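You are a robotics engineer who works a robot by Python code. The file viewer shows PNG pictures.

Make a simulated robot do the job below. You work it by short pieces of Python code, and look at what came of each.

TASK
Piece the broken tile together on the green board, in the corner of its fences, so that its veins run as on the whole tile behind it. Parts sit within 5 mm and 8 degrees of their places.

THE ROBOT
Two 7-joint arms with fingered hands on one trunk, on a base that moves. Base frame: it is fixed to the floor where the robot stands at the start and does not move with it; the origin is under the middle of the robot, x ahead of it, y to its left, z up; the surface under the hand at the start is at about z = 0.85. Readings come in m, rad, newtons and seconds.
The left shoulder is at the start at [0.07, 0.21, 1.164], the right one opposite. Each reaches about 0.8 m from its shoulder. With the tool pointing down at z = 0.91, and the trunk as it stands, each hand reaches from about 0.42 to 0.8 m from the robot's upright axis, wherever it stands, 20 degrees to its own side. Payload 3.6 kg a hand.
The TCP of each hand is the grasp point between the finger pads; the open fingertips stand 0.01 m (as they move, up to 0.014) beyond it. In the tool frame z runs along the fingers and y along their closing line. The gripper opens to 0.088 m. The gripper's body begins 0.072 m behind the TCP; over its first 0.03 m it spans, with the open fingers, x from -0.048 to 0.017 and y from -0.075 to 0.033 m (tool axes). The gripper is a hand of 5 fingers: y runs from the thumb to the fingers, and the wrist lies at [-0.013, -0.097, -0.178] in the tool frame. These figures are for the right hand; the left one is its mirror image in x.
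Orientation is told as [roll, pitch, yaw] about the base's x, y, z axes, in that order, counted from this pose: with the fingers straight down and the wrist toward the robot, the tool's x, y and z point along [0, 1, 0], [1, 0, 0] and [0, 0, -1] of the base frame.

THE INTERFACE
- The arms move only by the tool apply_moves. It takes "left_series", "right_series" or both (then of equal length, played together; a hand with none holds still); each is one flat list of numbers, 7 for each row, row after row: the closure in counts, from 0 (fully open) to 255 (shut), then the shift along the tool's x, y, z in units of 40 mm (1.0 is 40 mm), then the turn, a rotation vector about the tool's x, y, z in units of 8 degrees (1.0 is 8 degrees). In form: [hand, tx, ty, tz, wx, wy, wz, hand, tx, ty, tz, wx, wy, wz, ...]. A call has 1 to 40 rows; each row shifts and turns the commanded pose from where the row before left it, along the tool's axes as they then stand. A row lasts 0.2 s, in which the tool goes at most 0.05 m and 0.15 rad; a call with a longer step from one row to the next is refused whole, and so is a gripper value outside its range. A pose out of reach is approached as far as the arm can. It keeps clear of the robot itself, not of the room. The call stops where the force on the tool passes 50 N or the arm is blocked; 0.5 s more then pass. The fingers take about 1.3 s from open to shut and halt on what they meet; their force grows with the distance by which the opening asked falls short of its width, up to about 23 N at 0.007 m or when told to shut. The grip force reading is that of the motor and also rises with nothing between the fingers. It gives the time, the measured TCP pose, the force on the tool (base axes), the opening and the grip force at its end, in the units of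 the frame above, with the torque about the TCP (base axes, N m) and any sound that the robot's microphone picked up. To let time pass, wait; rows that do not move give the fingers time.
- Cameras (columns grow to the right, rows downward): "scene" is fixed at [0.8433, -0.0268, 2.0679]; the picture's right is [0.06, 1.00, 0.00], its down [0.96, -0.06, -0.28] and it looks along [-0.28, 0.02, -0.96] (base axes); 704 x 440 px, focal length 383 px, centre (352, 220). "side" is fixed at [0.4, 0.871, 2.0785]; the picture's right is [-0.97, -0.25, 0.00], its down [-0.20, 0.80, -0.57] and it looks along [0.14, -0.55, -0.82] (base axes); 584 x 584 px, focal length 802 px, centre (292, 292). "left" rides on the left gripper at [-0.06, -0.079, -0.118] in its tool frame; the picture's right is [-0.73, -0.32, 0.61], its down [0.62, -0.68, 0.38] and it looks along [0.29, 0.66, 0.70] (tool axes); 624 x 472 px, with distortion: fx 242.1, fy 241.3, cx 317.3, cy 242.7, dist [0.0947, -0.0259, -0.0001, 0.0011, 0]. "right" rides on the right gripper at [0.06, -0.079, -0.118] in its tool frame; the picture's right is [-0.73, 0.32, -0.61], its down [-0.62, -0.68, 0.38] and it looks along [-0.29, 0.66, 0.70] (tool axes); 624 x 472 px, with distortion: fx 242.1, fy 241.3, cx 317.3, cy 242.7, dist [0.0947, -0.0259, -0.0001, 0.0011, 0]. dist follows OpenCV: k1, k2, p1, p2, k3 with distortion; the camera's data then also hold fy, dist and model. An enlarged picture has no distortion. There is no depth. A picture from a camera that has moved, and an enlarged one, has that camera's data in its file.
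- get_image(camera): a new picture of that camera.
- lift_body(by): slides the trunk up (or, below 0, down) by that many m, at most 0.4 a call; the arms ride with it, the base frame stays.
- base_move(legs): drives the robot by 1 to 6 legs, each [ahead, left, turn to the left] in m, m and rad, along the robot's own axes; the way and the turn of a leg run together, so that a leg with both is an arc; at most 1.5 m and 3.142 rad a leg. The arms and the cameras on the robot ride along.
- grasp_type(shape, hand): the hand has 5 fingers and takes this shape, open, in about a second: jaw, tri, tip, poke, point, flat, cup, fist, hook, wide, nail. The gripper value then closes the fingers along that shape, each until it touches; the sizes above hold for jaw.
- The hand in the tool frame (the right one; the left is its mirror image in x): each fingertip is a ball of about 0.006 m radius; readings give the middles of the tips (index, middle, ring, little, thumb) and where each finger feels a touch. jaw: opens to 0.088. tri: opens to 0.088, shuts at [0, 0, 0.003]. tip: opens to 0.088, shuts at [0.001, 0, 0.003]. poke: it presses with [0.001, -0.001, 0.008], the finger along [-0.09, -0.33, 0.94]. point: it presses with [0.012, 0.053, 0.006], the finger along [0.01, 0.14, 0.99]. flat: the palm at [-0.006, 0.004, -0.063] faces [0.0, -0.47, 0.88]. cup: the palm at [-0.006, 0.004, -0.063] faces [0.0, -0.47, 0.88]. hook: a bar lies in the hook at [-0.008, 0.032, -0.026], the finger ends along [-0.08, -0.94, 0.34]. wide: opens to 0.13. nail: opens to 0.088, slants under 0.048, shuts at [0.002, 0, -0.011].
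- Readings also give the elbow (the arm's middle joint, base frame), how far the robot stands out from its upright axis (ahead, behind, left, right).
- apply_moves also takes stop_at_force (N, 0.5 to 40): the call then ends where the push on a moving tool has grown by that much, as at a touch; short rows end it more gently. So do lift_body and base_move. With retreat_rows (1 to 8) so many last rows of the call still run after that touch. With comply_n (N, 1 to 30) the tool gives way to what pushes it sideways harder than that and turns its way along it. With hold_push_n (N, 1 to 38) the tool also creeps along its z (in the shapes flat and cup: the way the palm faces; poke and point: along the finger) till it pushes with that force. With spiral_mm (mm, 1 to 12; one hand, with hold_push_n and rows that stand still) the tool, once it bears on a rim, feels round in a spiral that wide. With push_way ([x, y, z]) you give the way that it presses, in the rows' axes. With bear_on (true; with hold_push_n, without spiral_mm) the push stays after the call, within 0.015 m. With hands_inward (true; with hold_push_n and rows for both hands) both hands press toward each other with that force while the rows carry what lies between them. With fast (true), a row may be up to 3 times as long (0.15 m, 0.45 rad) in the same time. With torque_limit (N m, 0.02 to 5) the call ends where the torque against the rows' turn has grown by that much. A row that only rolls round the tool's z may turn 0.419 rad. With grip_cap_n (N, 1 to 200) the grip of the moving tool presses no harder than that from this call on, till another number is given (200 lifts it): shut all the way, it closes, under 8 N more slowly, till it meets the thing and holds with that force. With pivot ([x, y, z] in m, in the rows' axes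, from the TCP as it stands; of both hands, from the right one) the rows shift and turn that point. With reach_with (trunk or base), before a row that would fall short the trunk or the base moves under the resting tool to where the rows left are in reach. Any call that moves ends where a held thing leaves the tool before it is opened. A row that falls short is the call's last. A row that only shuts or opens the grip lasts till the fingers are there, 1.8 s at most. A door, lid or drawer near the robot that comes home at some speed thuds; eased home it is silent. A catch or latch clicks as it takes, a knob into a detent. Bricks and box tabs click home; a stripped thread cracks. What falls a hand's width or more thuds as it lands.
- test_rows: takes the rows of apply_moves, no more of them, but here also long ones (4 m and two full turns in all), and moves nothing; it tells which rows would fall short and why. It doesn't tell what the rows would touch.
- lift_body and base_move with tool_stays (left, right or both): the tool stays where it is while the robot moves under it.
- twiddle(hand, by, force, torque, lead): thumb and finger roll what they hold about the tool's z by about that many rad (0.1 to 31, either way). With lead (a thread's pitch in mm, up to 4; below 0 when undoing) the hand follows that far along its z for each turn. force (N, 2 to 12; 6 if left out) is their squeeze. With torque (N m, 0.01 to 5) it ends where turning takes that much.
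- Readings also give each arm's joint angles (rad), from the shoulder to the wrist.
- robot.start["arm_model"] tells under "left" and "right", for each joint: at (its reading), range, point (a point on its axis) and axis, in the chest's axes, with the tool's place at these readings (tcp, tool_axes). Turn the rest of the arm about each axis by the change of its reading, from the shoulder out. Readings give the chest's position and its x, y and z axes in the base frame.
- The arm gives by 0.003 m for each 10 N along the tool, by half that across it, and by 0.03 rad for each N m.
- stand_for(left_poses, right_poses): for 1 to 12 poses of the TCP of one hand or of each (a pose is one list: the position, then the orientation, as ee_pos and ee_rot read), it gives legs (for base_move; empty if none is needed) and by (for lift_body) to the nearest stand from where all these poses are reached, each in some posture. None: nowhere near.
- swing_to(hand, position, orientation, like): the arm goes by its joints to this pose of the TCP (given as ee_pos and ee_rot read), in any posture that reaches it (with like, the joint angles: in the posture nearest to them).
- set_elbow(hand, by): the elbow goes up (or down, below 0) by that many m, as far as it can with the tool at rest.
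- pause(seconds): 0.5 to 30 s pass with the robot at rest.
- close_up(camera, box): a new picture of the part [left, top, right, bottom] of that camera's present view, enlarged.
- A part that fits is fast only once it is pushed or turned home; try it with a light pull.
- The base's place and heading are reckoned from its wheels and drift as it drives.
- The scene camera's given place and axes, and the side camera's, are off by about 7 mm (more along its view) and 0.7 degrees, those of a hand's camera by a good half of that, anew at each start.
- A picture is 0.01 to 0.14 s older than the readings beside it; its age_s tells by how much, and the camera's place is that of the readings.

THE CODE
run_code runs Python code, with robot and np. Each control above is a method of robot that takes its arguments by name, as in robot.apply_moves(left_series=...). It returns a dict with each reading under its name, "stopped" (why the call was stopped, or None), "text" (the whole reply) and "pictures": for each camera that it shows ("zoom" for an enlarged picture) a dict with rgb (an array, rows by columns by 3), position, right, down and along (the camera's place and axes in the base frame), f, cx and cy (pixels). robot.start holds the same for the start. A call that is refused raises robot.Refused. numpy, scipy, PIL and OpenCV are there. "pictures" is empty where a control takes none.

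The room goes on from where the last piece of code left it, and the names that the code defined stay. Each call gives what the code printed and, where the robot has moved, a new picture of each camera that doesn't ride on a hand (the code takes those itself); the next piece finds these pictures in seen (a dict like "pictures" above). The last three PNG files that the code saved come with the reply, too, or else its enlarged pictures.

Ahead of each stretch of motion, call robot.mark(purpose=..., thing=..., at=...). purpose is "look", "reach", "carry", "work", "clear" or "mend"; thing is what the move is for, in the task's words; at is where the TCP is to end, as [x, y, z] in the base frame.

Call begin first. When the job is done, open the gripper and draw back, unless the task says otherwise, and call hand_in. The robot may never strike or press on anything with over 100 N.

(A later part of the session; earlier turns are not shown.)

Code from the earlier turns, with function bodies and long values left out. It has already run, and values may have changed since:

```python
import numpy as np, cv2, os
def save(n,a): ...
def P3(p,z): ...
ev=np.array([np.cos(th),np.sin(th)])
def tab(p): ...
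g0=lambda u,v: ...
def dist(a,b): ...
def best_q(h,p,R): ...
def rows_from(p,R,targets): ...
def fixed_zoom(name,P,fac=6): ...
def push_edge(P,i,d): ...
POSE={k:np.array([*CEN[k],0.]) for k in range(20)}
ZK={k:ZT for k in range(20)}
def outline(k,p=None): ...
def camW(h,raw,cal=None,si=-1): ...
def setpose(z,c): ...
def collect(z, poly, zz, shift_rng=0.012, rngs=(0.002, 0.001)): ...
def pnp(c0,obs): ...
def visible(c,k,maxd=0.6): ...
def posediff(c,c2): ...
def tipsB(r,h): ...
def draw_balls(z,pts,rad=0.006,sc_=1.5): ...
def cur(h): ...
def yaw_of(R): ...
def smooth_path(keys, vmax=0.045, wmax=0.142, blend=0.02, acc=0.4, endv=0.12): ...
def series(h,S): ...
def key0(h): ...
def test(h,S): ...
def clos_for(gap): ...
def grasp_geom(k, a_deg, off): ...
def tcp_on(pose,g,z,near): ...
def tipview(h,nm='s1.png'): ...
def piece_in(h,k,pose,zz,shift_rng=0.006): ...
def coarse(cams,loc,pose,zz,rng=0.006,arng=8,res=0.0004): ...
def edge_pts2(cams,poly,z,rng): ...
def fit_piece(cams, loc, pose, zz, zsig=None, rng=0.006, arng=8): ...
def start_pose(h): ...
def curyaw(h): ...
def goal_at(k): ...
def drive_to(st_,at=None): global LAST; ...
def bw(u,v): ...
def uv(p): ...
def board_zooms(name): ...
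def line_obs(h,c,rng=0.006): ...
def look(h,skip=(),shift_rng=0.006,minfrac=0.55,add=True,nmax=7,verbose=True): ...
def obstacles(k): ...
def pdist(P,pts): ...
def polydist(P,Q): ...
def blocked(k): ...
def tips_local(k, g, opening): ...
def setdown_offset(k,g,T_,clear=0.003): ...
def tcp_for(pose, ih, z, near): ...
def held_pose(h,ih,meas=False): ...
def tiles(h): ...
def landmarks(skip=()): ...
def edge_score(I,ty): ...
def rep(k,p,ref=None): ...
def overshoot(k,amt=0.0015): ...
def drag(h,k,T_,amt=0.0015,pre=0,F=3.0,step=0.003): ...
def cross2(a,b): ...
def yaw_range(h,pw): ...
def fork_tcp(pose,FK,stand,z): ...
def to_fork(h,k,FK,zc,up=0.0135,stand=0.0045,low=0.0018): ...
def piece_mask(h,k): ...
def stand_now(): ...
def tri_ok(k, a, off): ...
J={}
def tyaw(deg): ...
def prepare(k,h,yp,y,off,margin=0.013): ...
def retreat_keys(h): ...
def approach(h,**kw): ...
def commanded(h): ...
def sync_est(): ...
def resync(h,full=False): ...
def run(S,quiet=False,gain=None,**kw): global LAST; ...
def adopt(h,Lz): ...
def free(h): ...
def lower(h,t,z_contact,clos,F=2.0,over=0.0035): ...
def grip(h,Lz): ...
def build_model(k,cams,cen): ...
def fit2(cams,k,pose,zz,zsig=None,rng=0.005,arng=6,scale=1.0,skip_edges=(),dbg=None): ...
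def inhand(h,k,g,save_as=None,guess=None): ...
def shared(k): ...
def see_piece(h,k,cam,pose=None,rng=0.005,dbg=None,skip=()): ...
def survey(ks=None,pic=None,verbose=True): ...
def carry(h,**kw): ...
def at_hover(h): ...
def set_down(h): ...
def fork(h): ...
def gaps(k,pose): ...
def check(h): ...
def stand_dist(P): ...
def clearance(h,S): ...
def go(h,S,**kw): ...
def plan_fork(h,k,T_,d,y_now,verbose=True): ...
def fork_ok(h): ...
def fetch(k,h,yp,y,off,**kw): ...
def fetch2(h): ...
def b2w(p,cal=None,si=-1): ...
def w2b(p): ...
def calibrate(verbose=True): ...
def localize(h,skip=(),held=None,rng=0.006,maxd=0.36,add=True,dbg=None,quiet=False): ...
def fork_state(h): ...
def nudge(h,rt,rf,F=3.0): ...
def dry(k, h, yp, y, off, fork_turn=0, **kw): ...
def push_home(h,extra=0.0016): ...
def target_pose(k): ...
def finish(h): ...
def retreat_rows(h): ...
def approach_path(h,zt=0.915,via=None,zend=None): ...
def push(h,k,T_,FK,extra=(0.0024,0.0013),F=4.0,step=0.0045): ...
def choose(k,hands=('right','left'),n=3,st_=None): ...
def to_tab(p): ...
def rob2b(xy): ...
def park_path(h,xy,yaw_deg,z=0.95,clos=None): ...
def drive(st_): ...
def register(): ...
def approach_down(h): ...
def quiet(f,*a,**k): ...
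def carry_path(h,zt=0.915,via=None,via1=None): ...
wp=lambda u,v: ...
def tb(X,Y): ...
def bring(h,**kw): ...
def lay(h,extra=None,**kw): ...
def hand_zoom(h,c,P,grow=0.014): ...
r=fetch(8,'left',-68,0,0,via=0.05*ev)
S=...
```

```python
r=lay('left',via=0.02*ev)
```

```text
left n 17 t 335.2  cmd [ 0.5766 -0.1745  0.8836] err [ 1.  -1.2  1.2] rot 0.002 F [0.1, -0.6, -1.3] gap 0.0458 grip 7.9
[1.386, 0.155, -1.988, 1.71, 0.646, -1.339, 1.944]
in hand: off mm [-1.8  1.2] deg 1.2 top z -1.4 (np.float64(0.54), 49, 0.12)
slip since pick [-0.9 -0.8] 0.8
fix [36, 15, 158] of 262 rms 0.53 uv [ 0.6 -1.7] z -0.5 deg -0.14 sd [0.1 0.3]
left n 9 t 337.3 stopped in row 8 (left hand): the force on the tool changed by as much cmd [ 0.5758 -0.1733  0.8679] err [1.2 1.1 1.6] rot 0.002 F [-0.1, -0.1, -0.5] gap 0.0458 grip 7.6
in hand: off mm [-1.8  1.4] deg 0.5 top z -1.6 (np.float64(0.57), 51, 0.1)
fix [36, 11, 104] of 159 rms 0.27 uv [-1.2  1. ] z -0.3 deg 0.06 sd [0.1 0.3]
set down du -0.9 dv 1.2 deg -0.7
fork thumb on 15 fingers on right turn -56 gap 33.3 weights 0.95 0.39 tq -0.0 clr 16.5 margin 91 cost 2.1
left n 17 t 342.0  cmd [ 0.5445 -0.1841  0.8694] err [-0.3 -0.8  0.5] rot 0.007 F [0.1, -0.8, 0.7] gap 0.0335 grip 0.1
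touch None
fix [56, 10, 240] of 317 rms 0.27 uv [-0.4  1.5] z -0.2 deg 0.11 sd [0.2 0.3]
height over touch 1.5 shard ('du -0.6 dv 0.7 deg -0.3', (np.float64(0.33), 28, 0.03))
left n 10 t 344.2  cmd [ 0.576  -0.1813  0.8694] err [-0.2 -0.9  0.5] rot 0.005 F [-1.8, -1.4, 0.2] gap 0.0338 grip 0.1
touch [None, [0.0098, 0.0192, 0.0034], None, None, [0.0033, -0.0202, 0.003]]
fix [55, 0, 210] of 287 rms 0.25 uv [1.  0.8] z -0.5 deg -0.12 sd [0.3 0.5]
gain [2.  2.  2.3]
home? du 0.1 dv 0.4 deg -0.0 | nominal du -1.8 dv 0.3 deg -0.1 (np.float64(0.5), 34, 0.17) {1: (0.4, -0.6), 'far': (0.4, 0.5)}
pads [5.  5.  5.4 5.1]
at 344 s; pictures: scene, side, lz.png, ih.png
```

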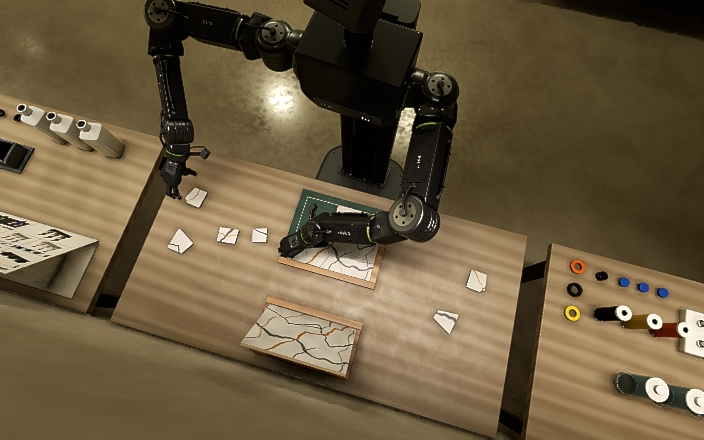

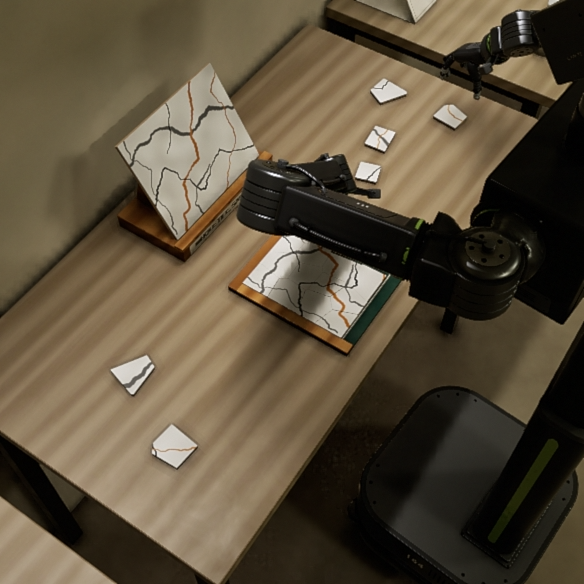

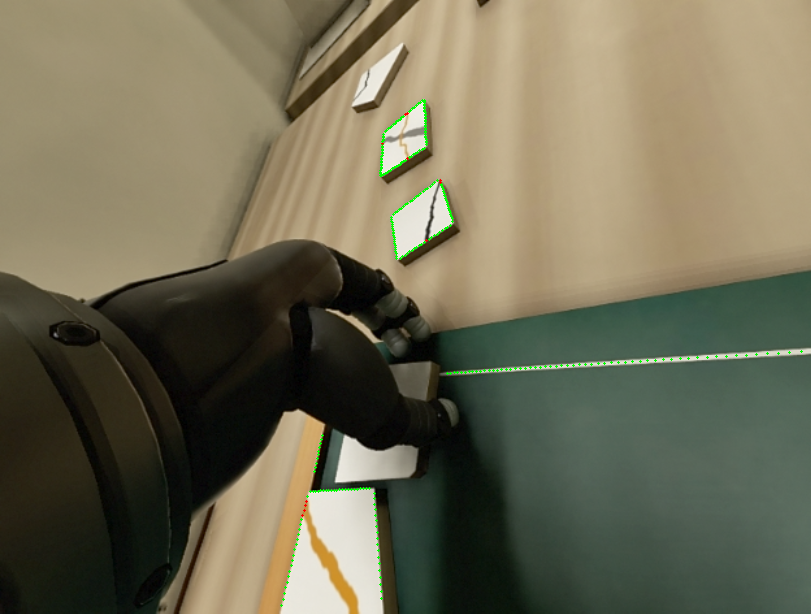

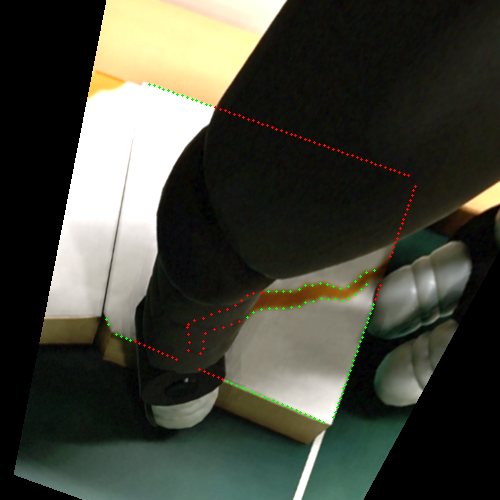

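```python
finish('left')
print(dry(2,'left',71,-93,0,fork_turn=45))
prepare(2,'left',71,-93,0)
for d in (0,-0.02,-0.04):
    S=approach_path('left',via=d*ev); print(d,len(S),test('left',S)[:200],clearance('left',S))
S=approach_path('left'); print(np.round([[*tab(s[:2]),s[2],np.degrees(s[3])] for s in S],3))
```

```text
(9, 'every row is in reach')
shard 2 width 62.8 clearance at pick 113 mm
0 23 every row is in reach 0.06156563543376729
-0.02 23 every row is in reach 0.08078997534524567
-0.04 23 every row is in reach 0.1000602067946255
[[ 6.0100e-01  1.9000e-02  8.7000e-01 -7.6669e+01]
 [ 5.9900e-01  1.7000e-02  8.7400e-01 -7.6669e+01]
 [ 5.9900e-01  1.6000e-02  8.8300e-01 -7.6669e+01]
 [ 5.9900e-01  2.0000e-02  8.9700e-01 -7.5850e+01]
 [ 6.0400e-01  4.7000e-02  9.0200e-01 -7.0136e+01]
 [ 6.1100e-01  8.4000e-02  9.0900e-01 -6.2355e+01]
 [ 6.1700e-01  1.1700e-01  9.1300e-01 -5.4511e+01]
 [ 6.2200e-01  1.4800e-01  9.1500e-01 -4.6666e+01]
 [ 6.2700e-01  1.7500e-01  9.1500e-01 -3.8821e+01]
 [ 6.3200e-01  2.0300e-01  9.1500e-01 -3.0976e+01]
 [ 6.3700e-01  2.3000e-01  9.1500e-01 -2.3132e+01]
 [ 6.4100e-01  2.5700e-01  9.1500e-01 -1.5287e+01]
 [ 6.4600e-01  2.8400e-01  9.1500e-01 -7.4420e+00]
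 [ 6.5100e-01  3.1100e-01  9.1500e-01  4.0200e-01]
 [ 6.5600e-01  3.3800e-01  9.1500e-01  8.2470e+00]
 [ 6.6100e-01  3.6600e-01  9.1500e-01  1.6092e+01]
 [ 6.6500e-01  3.9300e-01  9.1500e-01  2.3937e+01]
 [ 6.7000e-01  4.2000e-01  9.1500e-01  3.1781e+01]
 [ 6.7600e-01  4.5200e-01  9.1200e-01  3.9626e+01]
 [ 6.8300e-01  4.9000e-01  9.0500e-01  4.6268e+01]
 [ 6.8800e-01  5.1800e-01  8.9600e-01  4.9620e+01]
 [ 6.9000e-01  5.3500e-01  8.8600e-01  5.1514e+01]
 [ 6.9100e-01  5.3500e-01  8.7600e-01  5.1562e+01]]
at 344 s; pictures: scene, side
```

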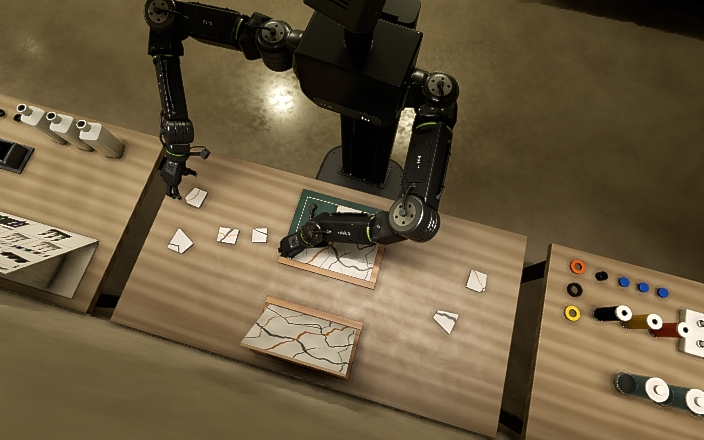

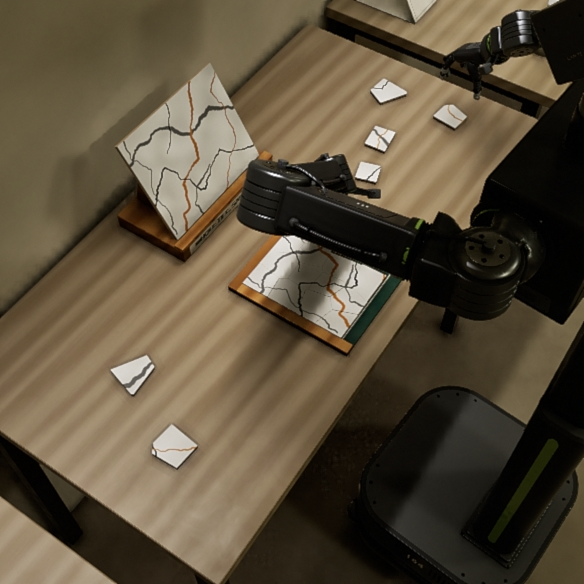

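```python
r=fetch(2,'left',71,-93,0)
print(r)
if r is not None:
    for d in (0,-0.03):
        S=carry_path('left',via=d*ev); print(d,len(S),test('left',S)[:150],clearance('left',S))
```

```text
shard 2 width 62.8 clearance at pick 113 mm
left n 23 t 350.1  cmd [0.8292 0.2749 0.8758] err [-0.6 -0.8  1.8] rot 0.003 F [-0.6, 0.3, -0.9] gap 0.077 grip 0.0
[1.457, 1.009, -2.075, 1.436, 0.901, -1.199, 2.093]
3 du 0.1 dv -1.0 deg -0.0 moved 0.0 scene (np.float64(1.0), 68, 0.09)
6 du -0.1 dv -1.4 deg -0.2 moved 0.0 scene (np.float64(1.0), 59, 0.05)
7 du -0.6 dv -2.0 deg 0.1 moved 0.0 scene (np.float64(0.98), 54, 0.18)
8 du -1.8 dv 0.1 deg -0.1 moved 0.2 side (np.float64(1.0), 68, 0.12)
fix [0, 0, 124] of 166 rms 0.29 uv [-0.8 -0.6] z 0.9 deg -0.08 sd [0.4 0.2]
shard to pick ('du 0.0 dv 0.0 deg 0.2', (np.float64(0.48), 44, 0.07))
left n 9 t 352.4 stopped in row 9 (left hand): the force on the tool changed by as much cmd [0.8286 0.2744 0.8603] err [ 0.2  1.  -0.2] rot 0.003 F [-0.6, 1.3, 0.0] gap 0.0772 grip 0.1
left n 1 t 353.9  cmd [0.8286 0.2744 0.8603] err [ 0.6 -0.7 -0.5] rot 0.003 F [-0.5, -1.0, 1.0] gap 0.0589 grip 8.0
[[-0.0069, 0.0301, 0.0027], [0.008, 0.0316, 0.0054], None, None, [-0.0003, -0.0325, 0.0034]]
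gain [1.6 1.7 2. ]
in hand: off mm [-1.4  0.2] deg 0.1 top z -0.9 (np.float64(0.56), 48, 0.12)
(array([ 2.75743469e-03,  1.89369361e-04, -8.94252093e-01]), np.float64(-0.0008880099855853419), np.float64(0.56), 48)
target du -1.6 dv -0.5 deg 0.0 offset uv [19.4  8.1]
0 24 every row is in reach 0.07824969867246151
-0.03 24 every row is in reach 0.10708702179628032
at 354 s; pictures: scene, side, b.png, ih.png
```

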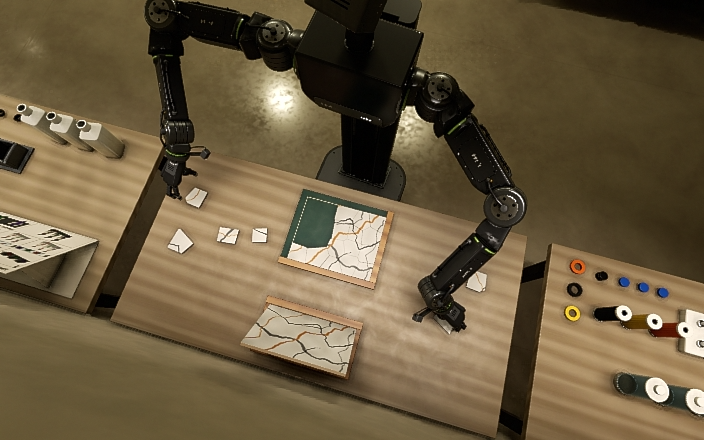

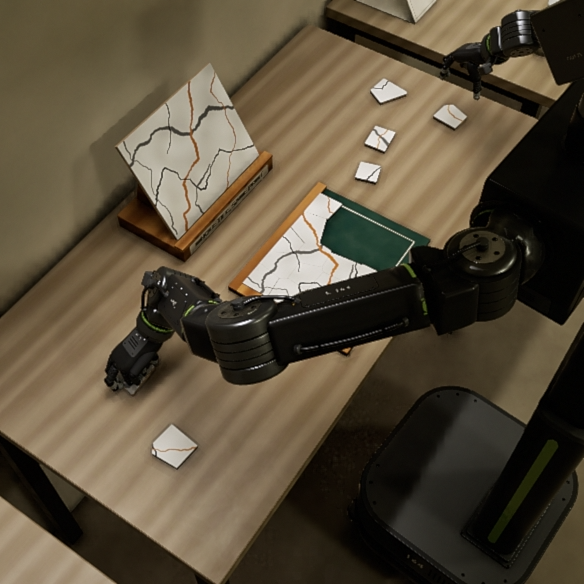

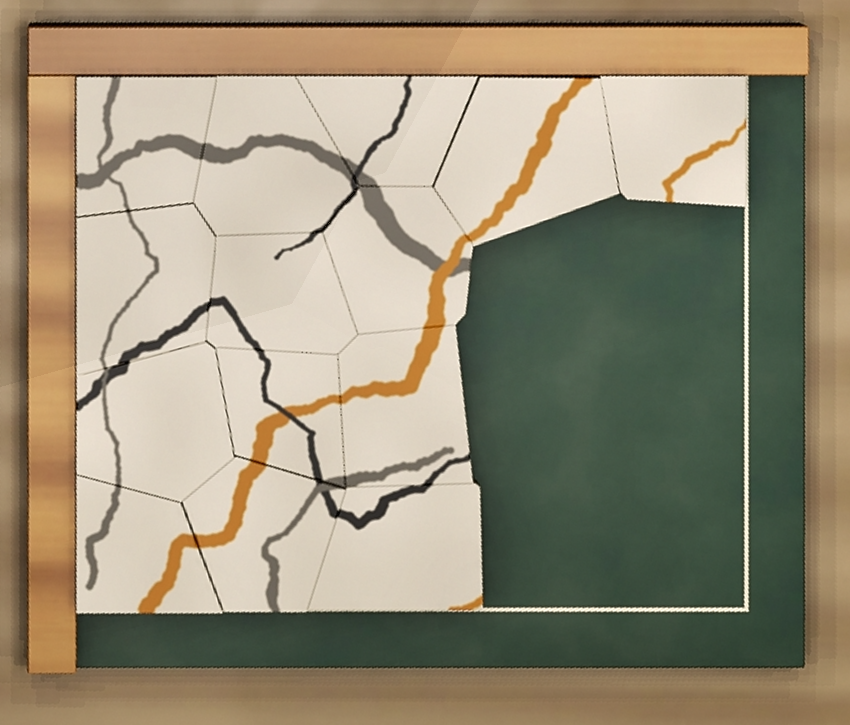

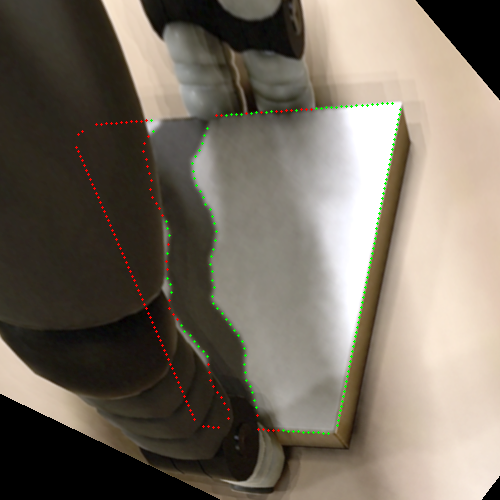

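```python
survey([1,16,8]); J['left'].pop('T',None)
r=lay('left')
```

```text
1 du -1.4 dv 0.6 deg -0.5 moved 0.6 scene (np.float64(1.0), 34, 0.1)
16 du -1.1 dv -0.6 deg -0.1 moved 2.1 scene (np.float64(1.0), 38, 0.05)
8 du -1.8 dv 0.1 deg -0.1 moved 0.0 side (np.float64(1.0), 68, 0.12)
target du -1.6 dv -0.5 deg 0.0 offset uv [18.5  7.7]
left n 24 t 359.2  cmd [ 0.5484 -0.1198  0.8836] err [-0.1 -0.1 -1.5] rot 0.007 F [-0.8, -1.3, -0.1] gap 0.0579 grip 8.3
[1.494, 0.48, -2.101, 1.758, 1.653, -0.414, -0.405]
gain [2.3 2.4 3. ]
in hand: off mm [-1.8 -0.6] deg -0.1 top z -0.4 (np.float64(0.54), 40, 0.13)
slip since pick [-0.4 -0.8] -0.2
fix [99, 0, 82] of 213 rms 0.15 uv [-2.1  1.4] z -1.4 deg 0.13 sd [0.2 0.3]
left n 10 t 361.6 stopped in row 9 (left hand): the force on the tool changed by as much cmd [ 0.5489 -0.1225  0.8681] err [-0.8 -0.7 -0.3] rot 0.004 F [0.9, 0.2, 0.0] gap 0.0579 grip 7.9
gain [2.3 2.3 2.9]
in hand: off mm [-1.7 -0.5] deg 0.2 top z -0.4 (np.float64(0.57), 49, 0.12)
fix [99, 0, 84] of 213 rms 0.09 uv [ 1.7 -0.4] z -0.8 deg 0.04 sd [0.2 0.3]
set down du 1.5 dv 0.4 deg 0.2
fork thumb on 13 fingers on 15 turn 30 gap 38.6 weights 0.40 1.03 tq -0.2 clr 22.1 margin 105 cost 1.1
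left n 13 t 366.0  cmd [ 0.5197 -0.1347  0.8696] err [ 1.5 -1.4 -0.2] rot 0.006 F [-0.6, 0.4, 0.3] gap 0.0386 grip 0.2
touch None
fix [90, 0, 215] of 333 rms 0.25 uv [-0.8 -1. ] z -0.4 deg -0.26 sd [0.1 0.2]
height over touch 1.9 shard ('du -0.1 dv -0.2 deg -0.5', (np.float64(0.39), 44, 0.07))
left n 9 t 368.4  cmd [ 0.5422 -0.1149  0.8696] err [-1.1 -0.9  1.6] rot 0.003 F [-1.2, 0.1, -0.1] gap 0.0394 grip 0.1
touch [None, [0.0098, 0.0221, 0.0026], None, None, [0.0041, -0.0221, 0.0026]]
fix [97, 0, 189] of 301 rms 0.32 uv [0.7 1.1] z 0.2 deg -0.05 sd [0.1 0.2]
gain [2.3 2.3 2.8]
home? du -0.1 dv -0.0 deg -0.9 | nominal du -1.7 dv -0.5 deg -0.9 (np.float64(0.48), 33, 0.14) {16: (-0.0, 0.3), 1: (-0.7, -0.1)}
pads [5.6 4.8 5.6 4.7]
at 368 s; pictures: scene, side, lz.png, ih.png
```

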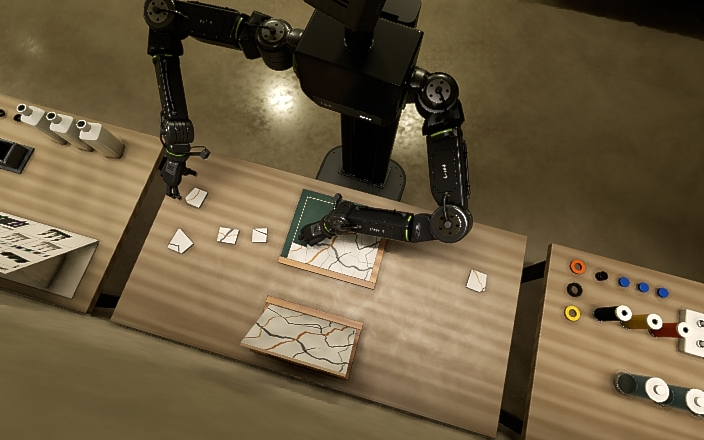

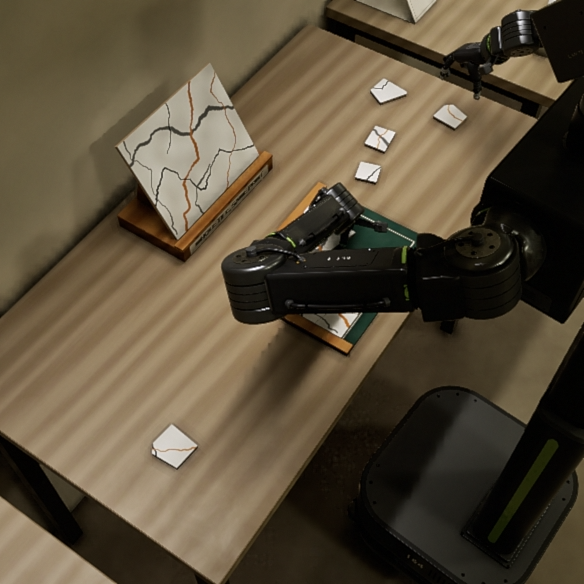

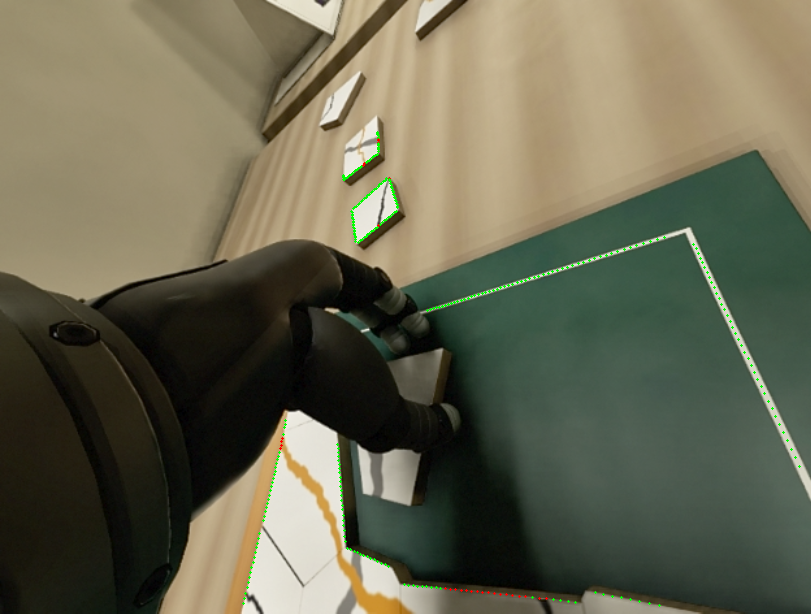

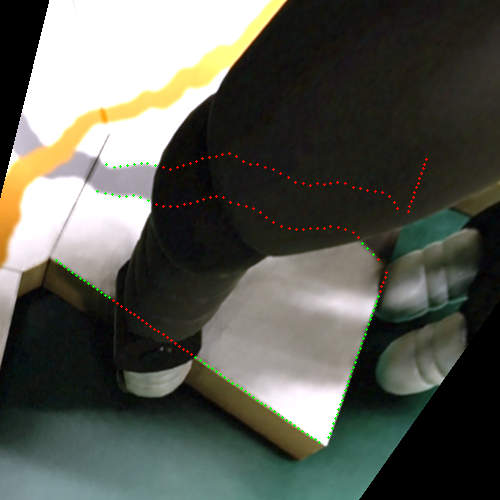

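```python
finish('left')
prepare(4,'left',-6,-90,0)
S=approach_path('left',zend=0.905); print(len(S),test('left',S)[:200],clearance('left',S))
r=approach('left',zend=0.905)
survey([2,1,8,0,16],pic='b.png')
choose(13,hands=('right',),n=4); choose(15,hands=('right',),n=4); choose(18,hands=('right',),n=4); choose(14,hands=('right',),n=4)
print(key0('right'))
print(dry(13,'right',-19,177,0,fork_turn=30))
```

```text
shard 4 width 59.8 clearance at pick 286 mm
18 every row is in reach 0.15543109067227456
left n 18 t 373.4  cmd [0.72   0.3898 0.905 ] err [ 0.4 -1.4 -1. ] rot 0.004 F [0.9, -0.6, 1.1] gap 0.0732 grip 0.1
[1.204, 1.74, -1.848, 1.74, 1.555, -0.281, -0.052]
2 du -1.8 dv -0.5 deg -0.7 moved 0.1 scene (np.float64(1.0), 64, 0.08)
1 du -1.6 dv 0.1 deg -0.7 moved 0.5 scene (np.float64(1.0), 30, 0.06)
8 du -1.8 dv 0.1 deg -0.1 moved 0.0 side (np.float64(1.0), 67, 0.12)
0 du -1.0 dv -1.3 deg 0.0 moved 0.0 scene (np.float64(1.0), 70, 0.1)
16 du -1.1 dv -0.5 deg -0.1 moved 0.0 scene (np.float64(1.0), 34, 0.04)
   13 9.4 ('right', -19, 177, 0, 23, True, (177, 0, 12.6, 0.0211, 0.0586, 4, 2))
   13 -20.5 ('right', -106, 90, 0, -4, True, (90, 0, 14.3, 0.0189, 0.0613, 0, 18))
   15 26.1 ('right', 94, -3, 0, 22, True, (177, 0, 4.2, 0.0211, 0.0605, 18, 8))
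   18 28.8 ('right', -8, 180, 0, 37, True, (0, 0, 1.2, 0.0185, 0.0579, 15, 14))
   14 30.3 ('right', 16, 180, 0, 45, True, (0, 0, 1.0, 0.0229, 0.0447, 18, 'near'))
[np.float64(0.37982713214685715), np.float64(-0.5026356549928929), np.float64(0.9499967531424524), np.float64(-0.5966284690607939), np.float64(37.67045454545454)]
(9, 'every row is in reach')
at 373 s; pictures: scene, side, b.png
```

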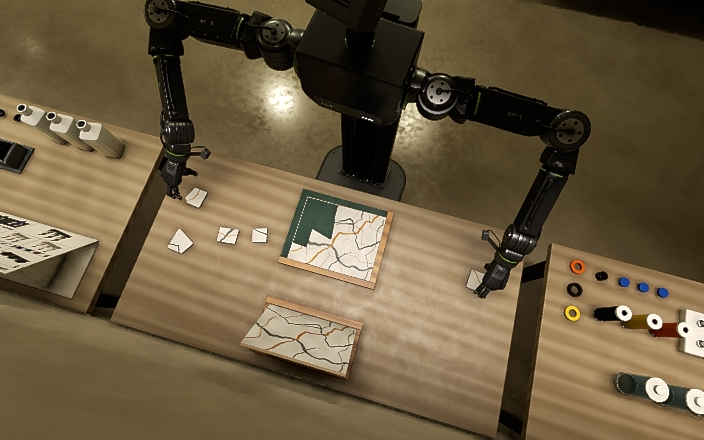

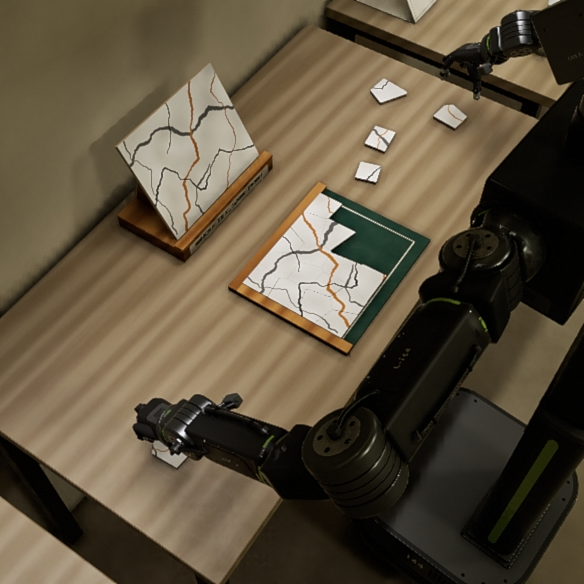

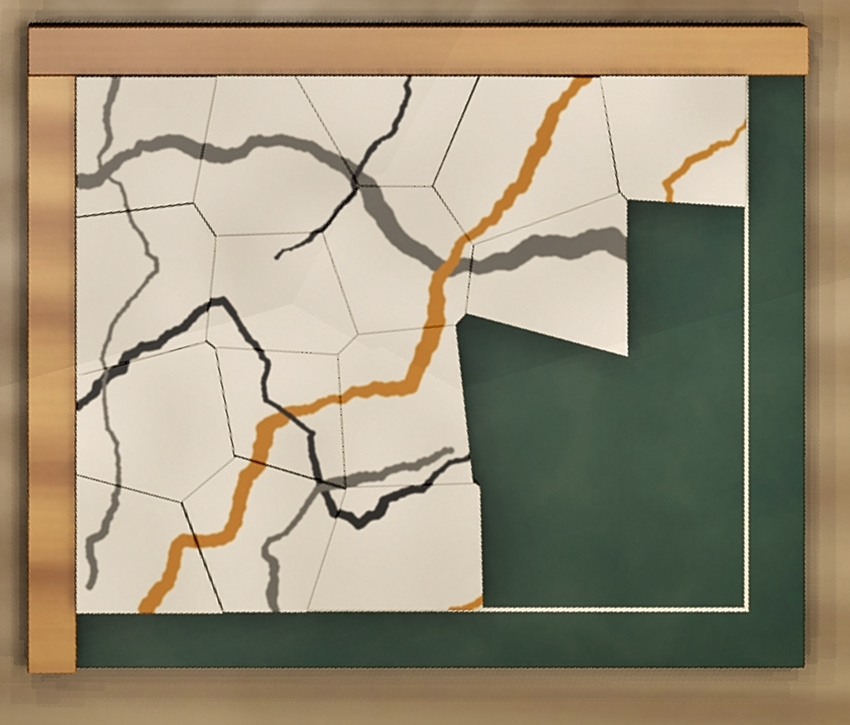

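```python
prepare(13,'right',-19,177,0); S=approach_path('right'); print(len(S),test('right',S)[:200],clearance('right',S))
print(np.round([[*tab(s[:2]),s[2],np.degrees(s[3])] for s in S],3))
r=fetch(13,'right',-19,177,0)
print(r)
if r is not None:
    for d in (0,-0.03):
        S=carry_path('right',via=d*ev); print(d,len(S),test('right',S)[:150],clearance('right',S))
```

```text
shard 13 width 58.7 clearance at pick 79 mm
7 every row is in reach 0.24770254837666053
[[  0.539  -0.347   0.944 -34.445]
 [  0.57   -0.346   0.934 -35.128]
 [  0.613  -0.344   0.925 -36.209]
 [  0.653  -0.342   0.916 -37.211]
 [  0.681  -0.341   0.903 -37.764]
 [  0.693  -0.341   0.886 -37.889]
 [  0.694  -0.341   0.876 -37.893]]
shard 13 width 58.7 clearance at pick 79 mm
right n 7 t 375.2  cmd [ 0.5407 -0.5521  0.8758] err [-0.1  1.3  0.6] rot 0.005 F [0.0, -0.6, 0.1] gap 0.0746 grip 0.1
[1.363, 0.988, -1.934, 1.333, 0.904, -0.571, 1.091]
6 du -0.1 dv -1.4 deg -0.2 moved 0.0 scene (np.float64(1.0), 59, 0.05)
7 du -0.6 dv -2.0 deg 0.1 moved 0.0 scene (np.float64(0.98), 54, 0.18)
8 du -1.8 dv 0.1 deg -0.1 moved 0.0 side (np.float64(1.0), 67, 0.12)
2 du -1.8 dv -0.5 deg -0.7 moved 0.0 scene (np.float64(1.0), 64, 0.08)
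fix [0, 0, 50] of 54 rms 0.26 uv [-0.5  0.3] z -0.8 deg 0.24 sd [0.4 0.6]
shard to pick ('du 0.0 dv -0.0 deg -0.1', (np.float64(0.73), 77, 0.13))
right n 9 t 377.5 stopped in row 9 (right hand): the force on the tool changed by as muc cmd [ 0.5414 -0.5527  0.8594] err [-0.2  1.1  0.5] rot 0.004 F [-1.1, -0.1, 1.3] gap 0.0747 grip 0.0
right n 1 t 379.4  cmd [ 0.5414 -0.5527  0.8594] err [ 0.  -0.7 -0.4] rot 0.004 F [0.8, -0.5, 2.6] gap 0.0553 grip 7.9
[[0.009, 0.0285, 0.0052], [-0.0082, 0.0295, 0.0039], None, None, [0.0001, -0.0309, 0.003]]
in hand: off mm [-0.7 -0.7] deg -0.4 top z 0.3 (np.float64(0.6), 72, 0.11)
(array([-2.45691096e-03, -6.74355426e-04, -5.62471791e+00]), np.float64(0.0003294238879606967), np.float64(0.6), 72)
target du -1.3 dv -0.7 deg -0.3 offset uv [ 7.7 21.7]
0 28 every row is in reach 0.1558471135466304
-0.03 28 every row is in reach 0.1723574278267148
at 379 s; pictures: scene, side, b.png, ih.png
```

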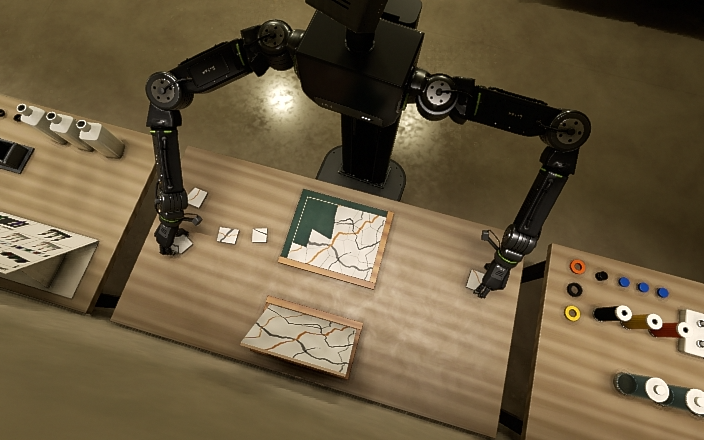

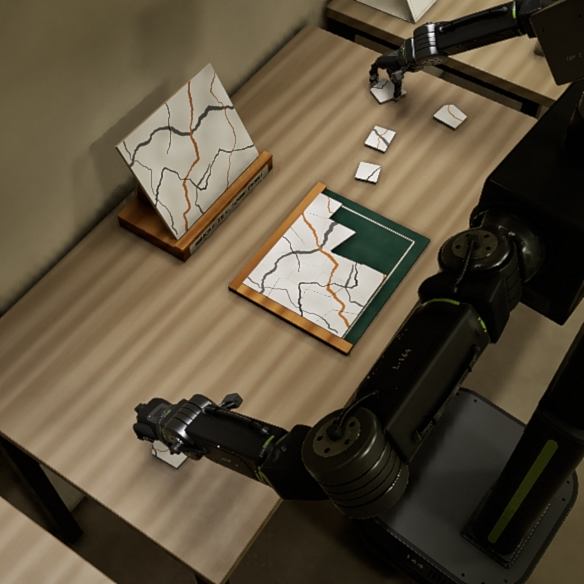

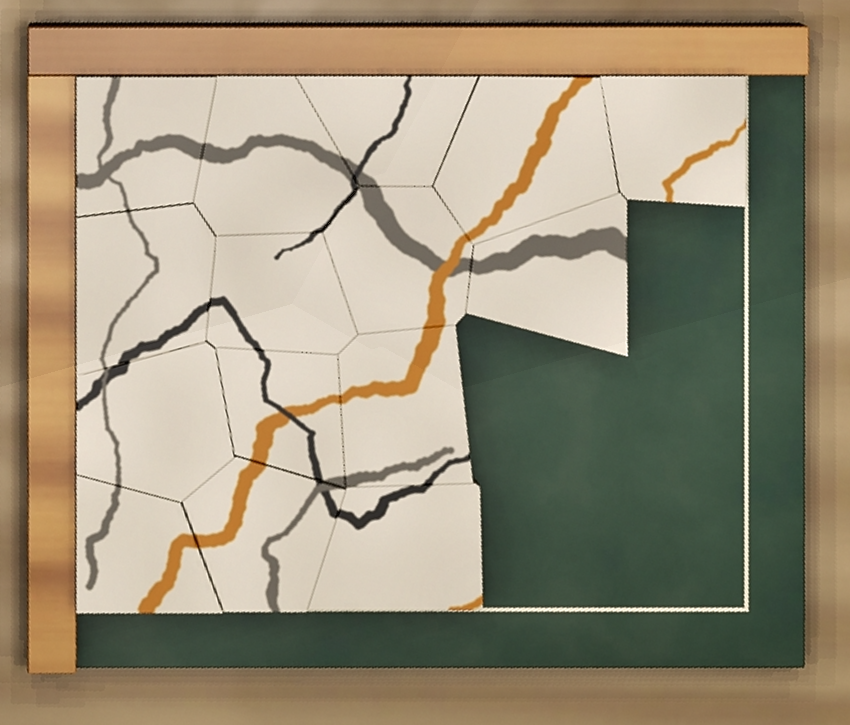

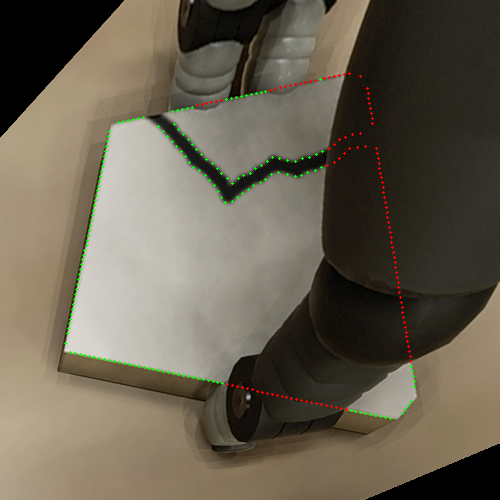

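```python
r=lay('right')
```

```text
right n 28 t 386.3  cmd [ 0.4906 -0.0812  0.8836] err [-1.9  1.3 -0.5] rot 0.004 F [0.3, 0.0, -0.7] gap 0.0542 grip 7.9
[1.459, 0.117, -2.061, 1.452, 2.162, -1.292, -2.066]
in hand: off mm [-0.7 -1.3] deg -0.7 top z 0.2 (np.float64(0.53), 63, 0.16)
slip since pick [ 0.  -0.6] -0.4
fix [104, 0, 91] of 203 rms 0.34 uv [-2.4  1.4] z -1.4 deg 0.26 sd [0.1 0.2]
right n 10 t 388.6 stopped in row 9 (right hand): the force on the tool changed by as muc cmd [ 0.4902 -0.0848  0.8683] err [ 1.9 -0.6 -0.7] rot 0.004 F [-0.7, 0.1, 0.1] gap 0.0542 grip 8.2
in hand: off mm [-0.8 -1.2] deg -0.3 top z 0.3 (np.float64(0.58), 72, 0.08)
fix [102, 0, 85] of 195 rms 0.23 uv [-0.2 -2.6] z -1.9 deg 0.41 sd [0.1 0.2]
set down du 0.4 dv -2.0 deg 0.4
fork thumb on 18 fingers on 4 turn -37 gap 29.1 weights 0.24 0.88 tq 0.1 clr 19.5 margin 66 cost 2.9
right n 14 t 392.4  cmd [ 0.4568 -0.1019  0.8698] err [-0.6  0.9  0.5] rot 0.007 F [-1.0, 0.3, 0.4] gap 0.029 grip 0.1
touch None
fix [78, 0, 62] of 140 rms 0.24 uv [0.6 0.8] z -1.3 deg 0.29 sd [0.2 0.2]
height over touch 2.1 shard ('du 0.3 dv -0.4 deg 0.1', (np.float64(0.45), 43, 0.1))
right n 9 t 395.0 stopped in row 9 (right hand): the force on the tool changed by as muc cmd [ 0.4847 -0.0961  0.8698] err [0.5 0.2 1.4] rot 0.004 F [-2.4, -2.7, 1.9] gap 0.0295 grip 0.2
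touch [None, [-0.0105, 0.0182, 0.0033], None, None, [-0.0029, -0.0205, 0.0033]]
fix [105, 0, 20] of 126 rms 0.1 uv [-0.7 -1.5] z -0.1 deg 0.23 sd [0.2 0.7]
home? du 0.1 dv 0.3 deg 2.0 | nominal du -1.2 dv -0.4 deg 1.7 (np.float64(0.27), 12, 0.18) {0: (1.2, -0.7), 2: (2.1, -0.8)}
pads [2.8 3.7 2.8 4.2]
at 395 s; pictures: scene, side, lz.png, ih.png
```

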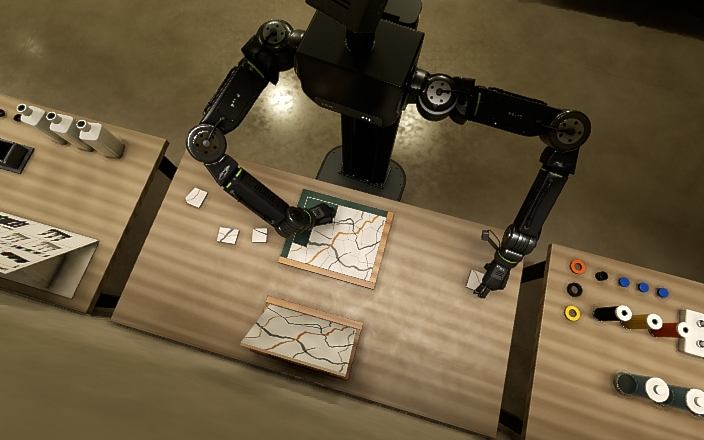

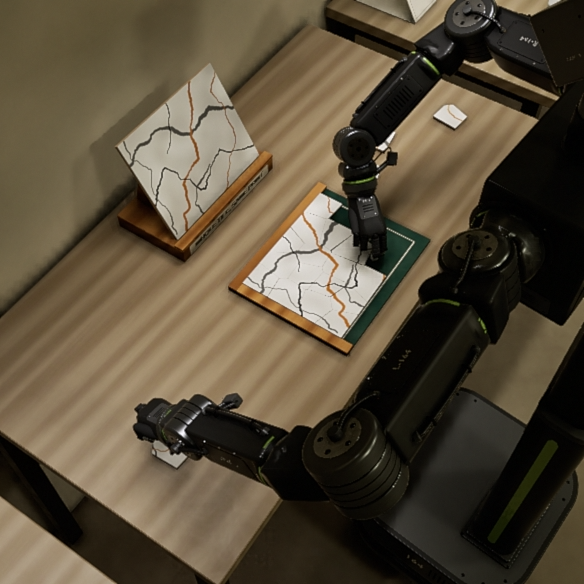

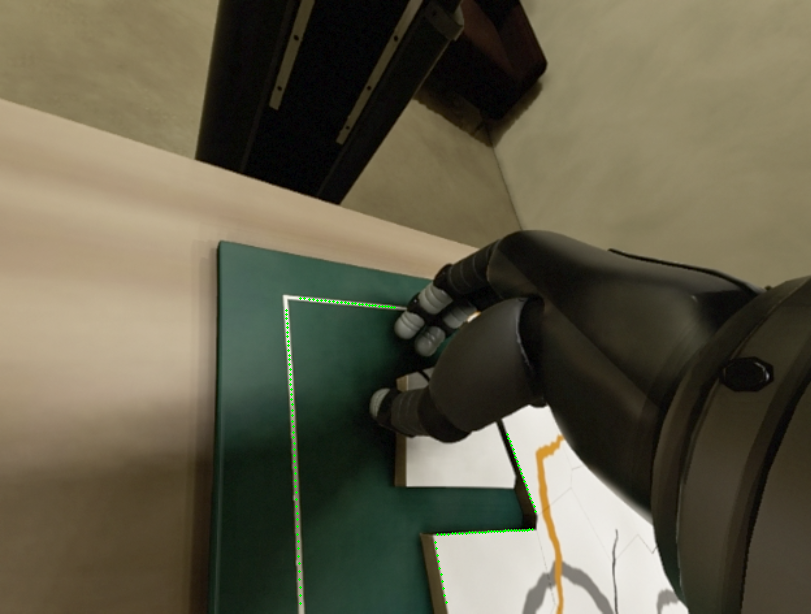

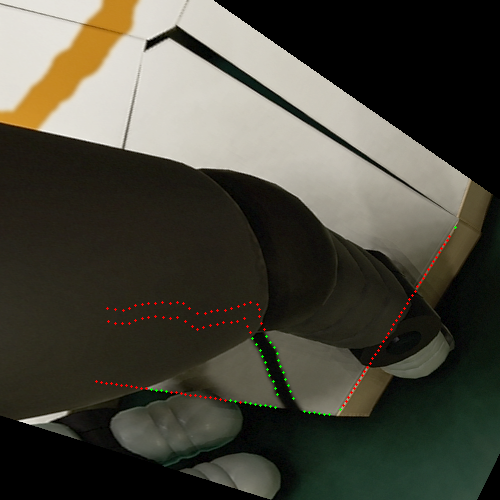

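```python
survey([13,2,0,7,16,1,8],pic='b.png')
z=fixed_zoom('side',P3(POSE[13][:2],ZK[13])); save('z.png',z['rgb'])
```

```text
13 du -1.0 dv 0.5 deg 1.9 moved 1.0 side (np.float64(0.52), 16, 0.12)
2 du -1.8 dv -0.5 deg -0.5 moved 0.0 scene (np.float64(1.0), 64, 0.09)
0 du -1.2 dv -1.1 deg 0.5 moved 0.3 scene (np.float64(0.98), 68, 0.09)
7 du -1.2 dv -1.8 deg 0.6 moved 0.6 scene (np.float64(1.0), 55, 0.1)
16 du -1.1 dv -0.5 deg -0.0 moved 0.0 scene (np.float64(1.0), 34, 0.04)
1 du -1.6 dv 0.1 deg -0.7 moved 0.0 scene (np.float64(1.0), 30, 0.07)
8 du -1.8 dv 0.1 deg -0.1 moved 0.0 side (np.float64(1.0), 67, 0.11)
at 395 s; pictures: b.png, z.png
```

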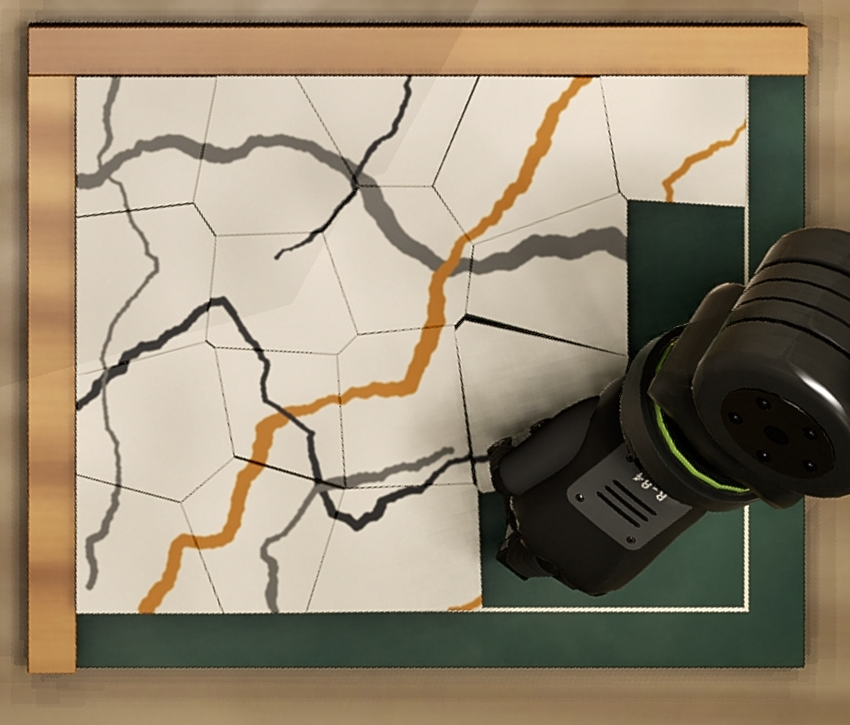

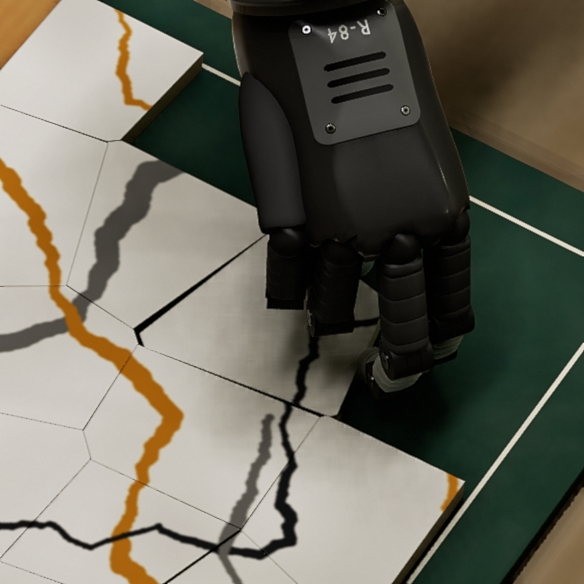

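```python
nudge('right',-0.001,0.0018,F=4)
survey([13,2,0,7],pic='b.png')
```

```text
right n 3 t 396.3  cmd [ 0.4861 -0.0983  0.8698] err [0.2 0.7 0.5] rot 0.004 F [-2.2, -1.2, 0.0] gap 0.0294 grip 0.0
touch [None, [-0.0115, 0.0183, 0.0036], None, None, [-0.0049, -0.0174, 0.003]]
fix [106, 0, 34] of 148 rms 0.46 uv [-0.2  0.3] z -1.3 deg 0.18 sd [0.2 0.4]
home? du 0.2 dv 0.5 deg 2.3 | nominal du -1.1 dv -0.2 deg 2.0 (np.float64(0.28), 16, 0.17) {0: (1.4, -0.3), 2: (2.4, -0.5)}
[4.6 3.5 4.8 4.2]
13 du -1.1 dv -0.3 deg 2.0 moved 0.1 side (np.float64(0.62), 24, 0.12)
2 du -1.5 dv -0.8 deg 0.1 moved 0.5 scene (np.float64(1.0), 64, 0.1)
0 du -1.2 dv -1.1 deg 0.6 moved 0.0 scene (np.float64(0.98), 68, 0.09)
7 du -1.2 dv -1.8 deg 0.6 moved 0.0 scene (np.float64(1.0), 55, 0.1)
at 396 s; pictures: scene, side, ih.png, b.png
```

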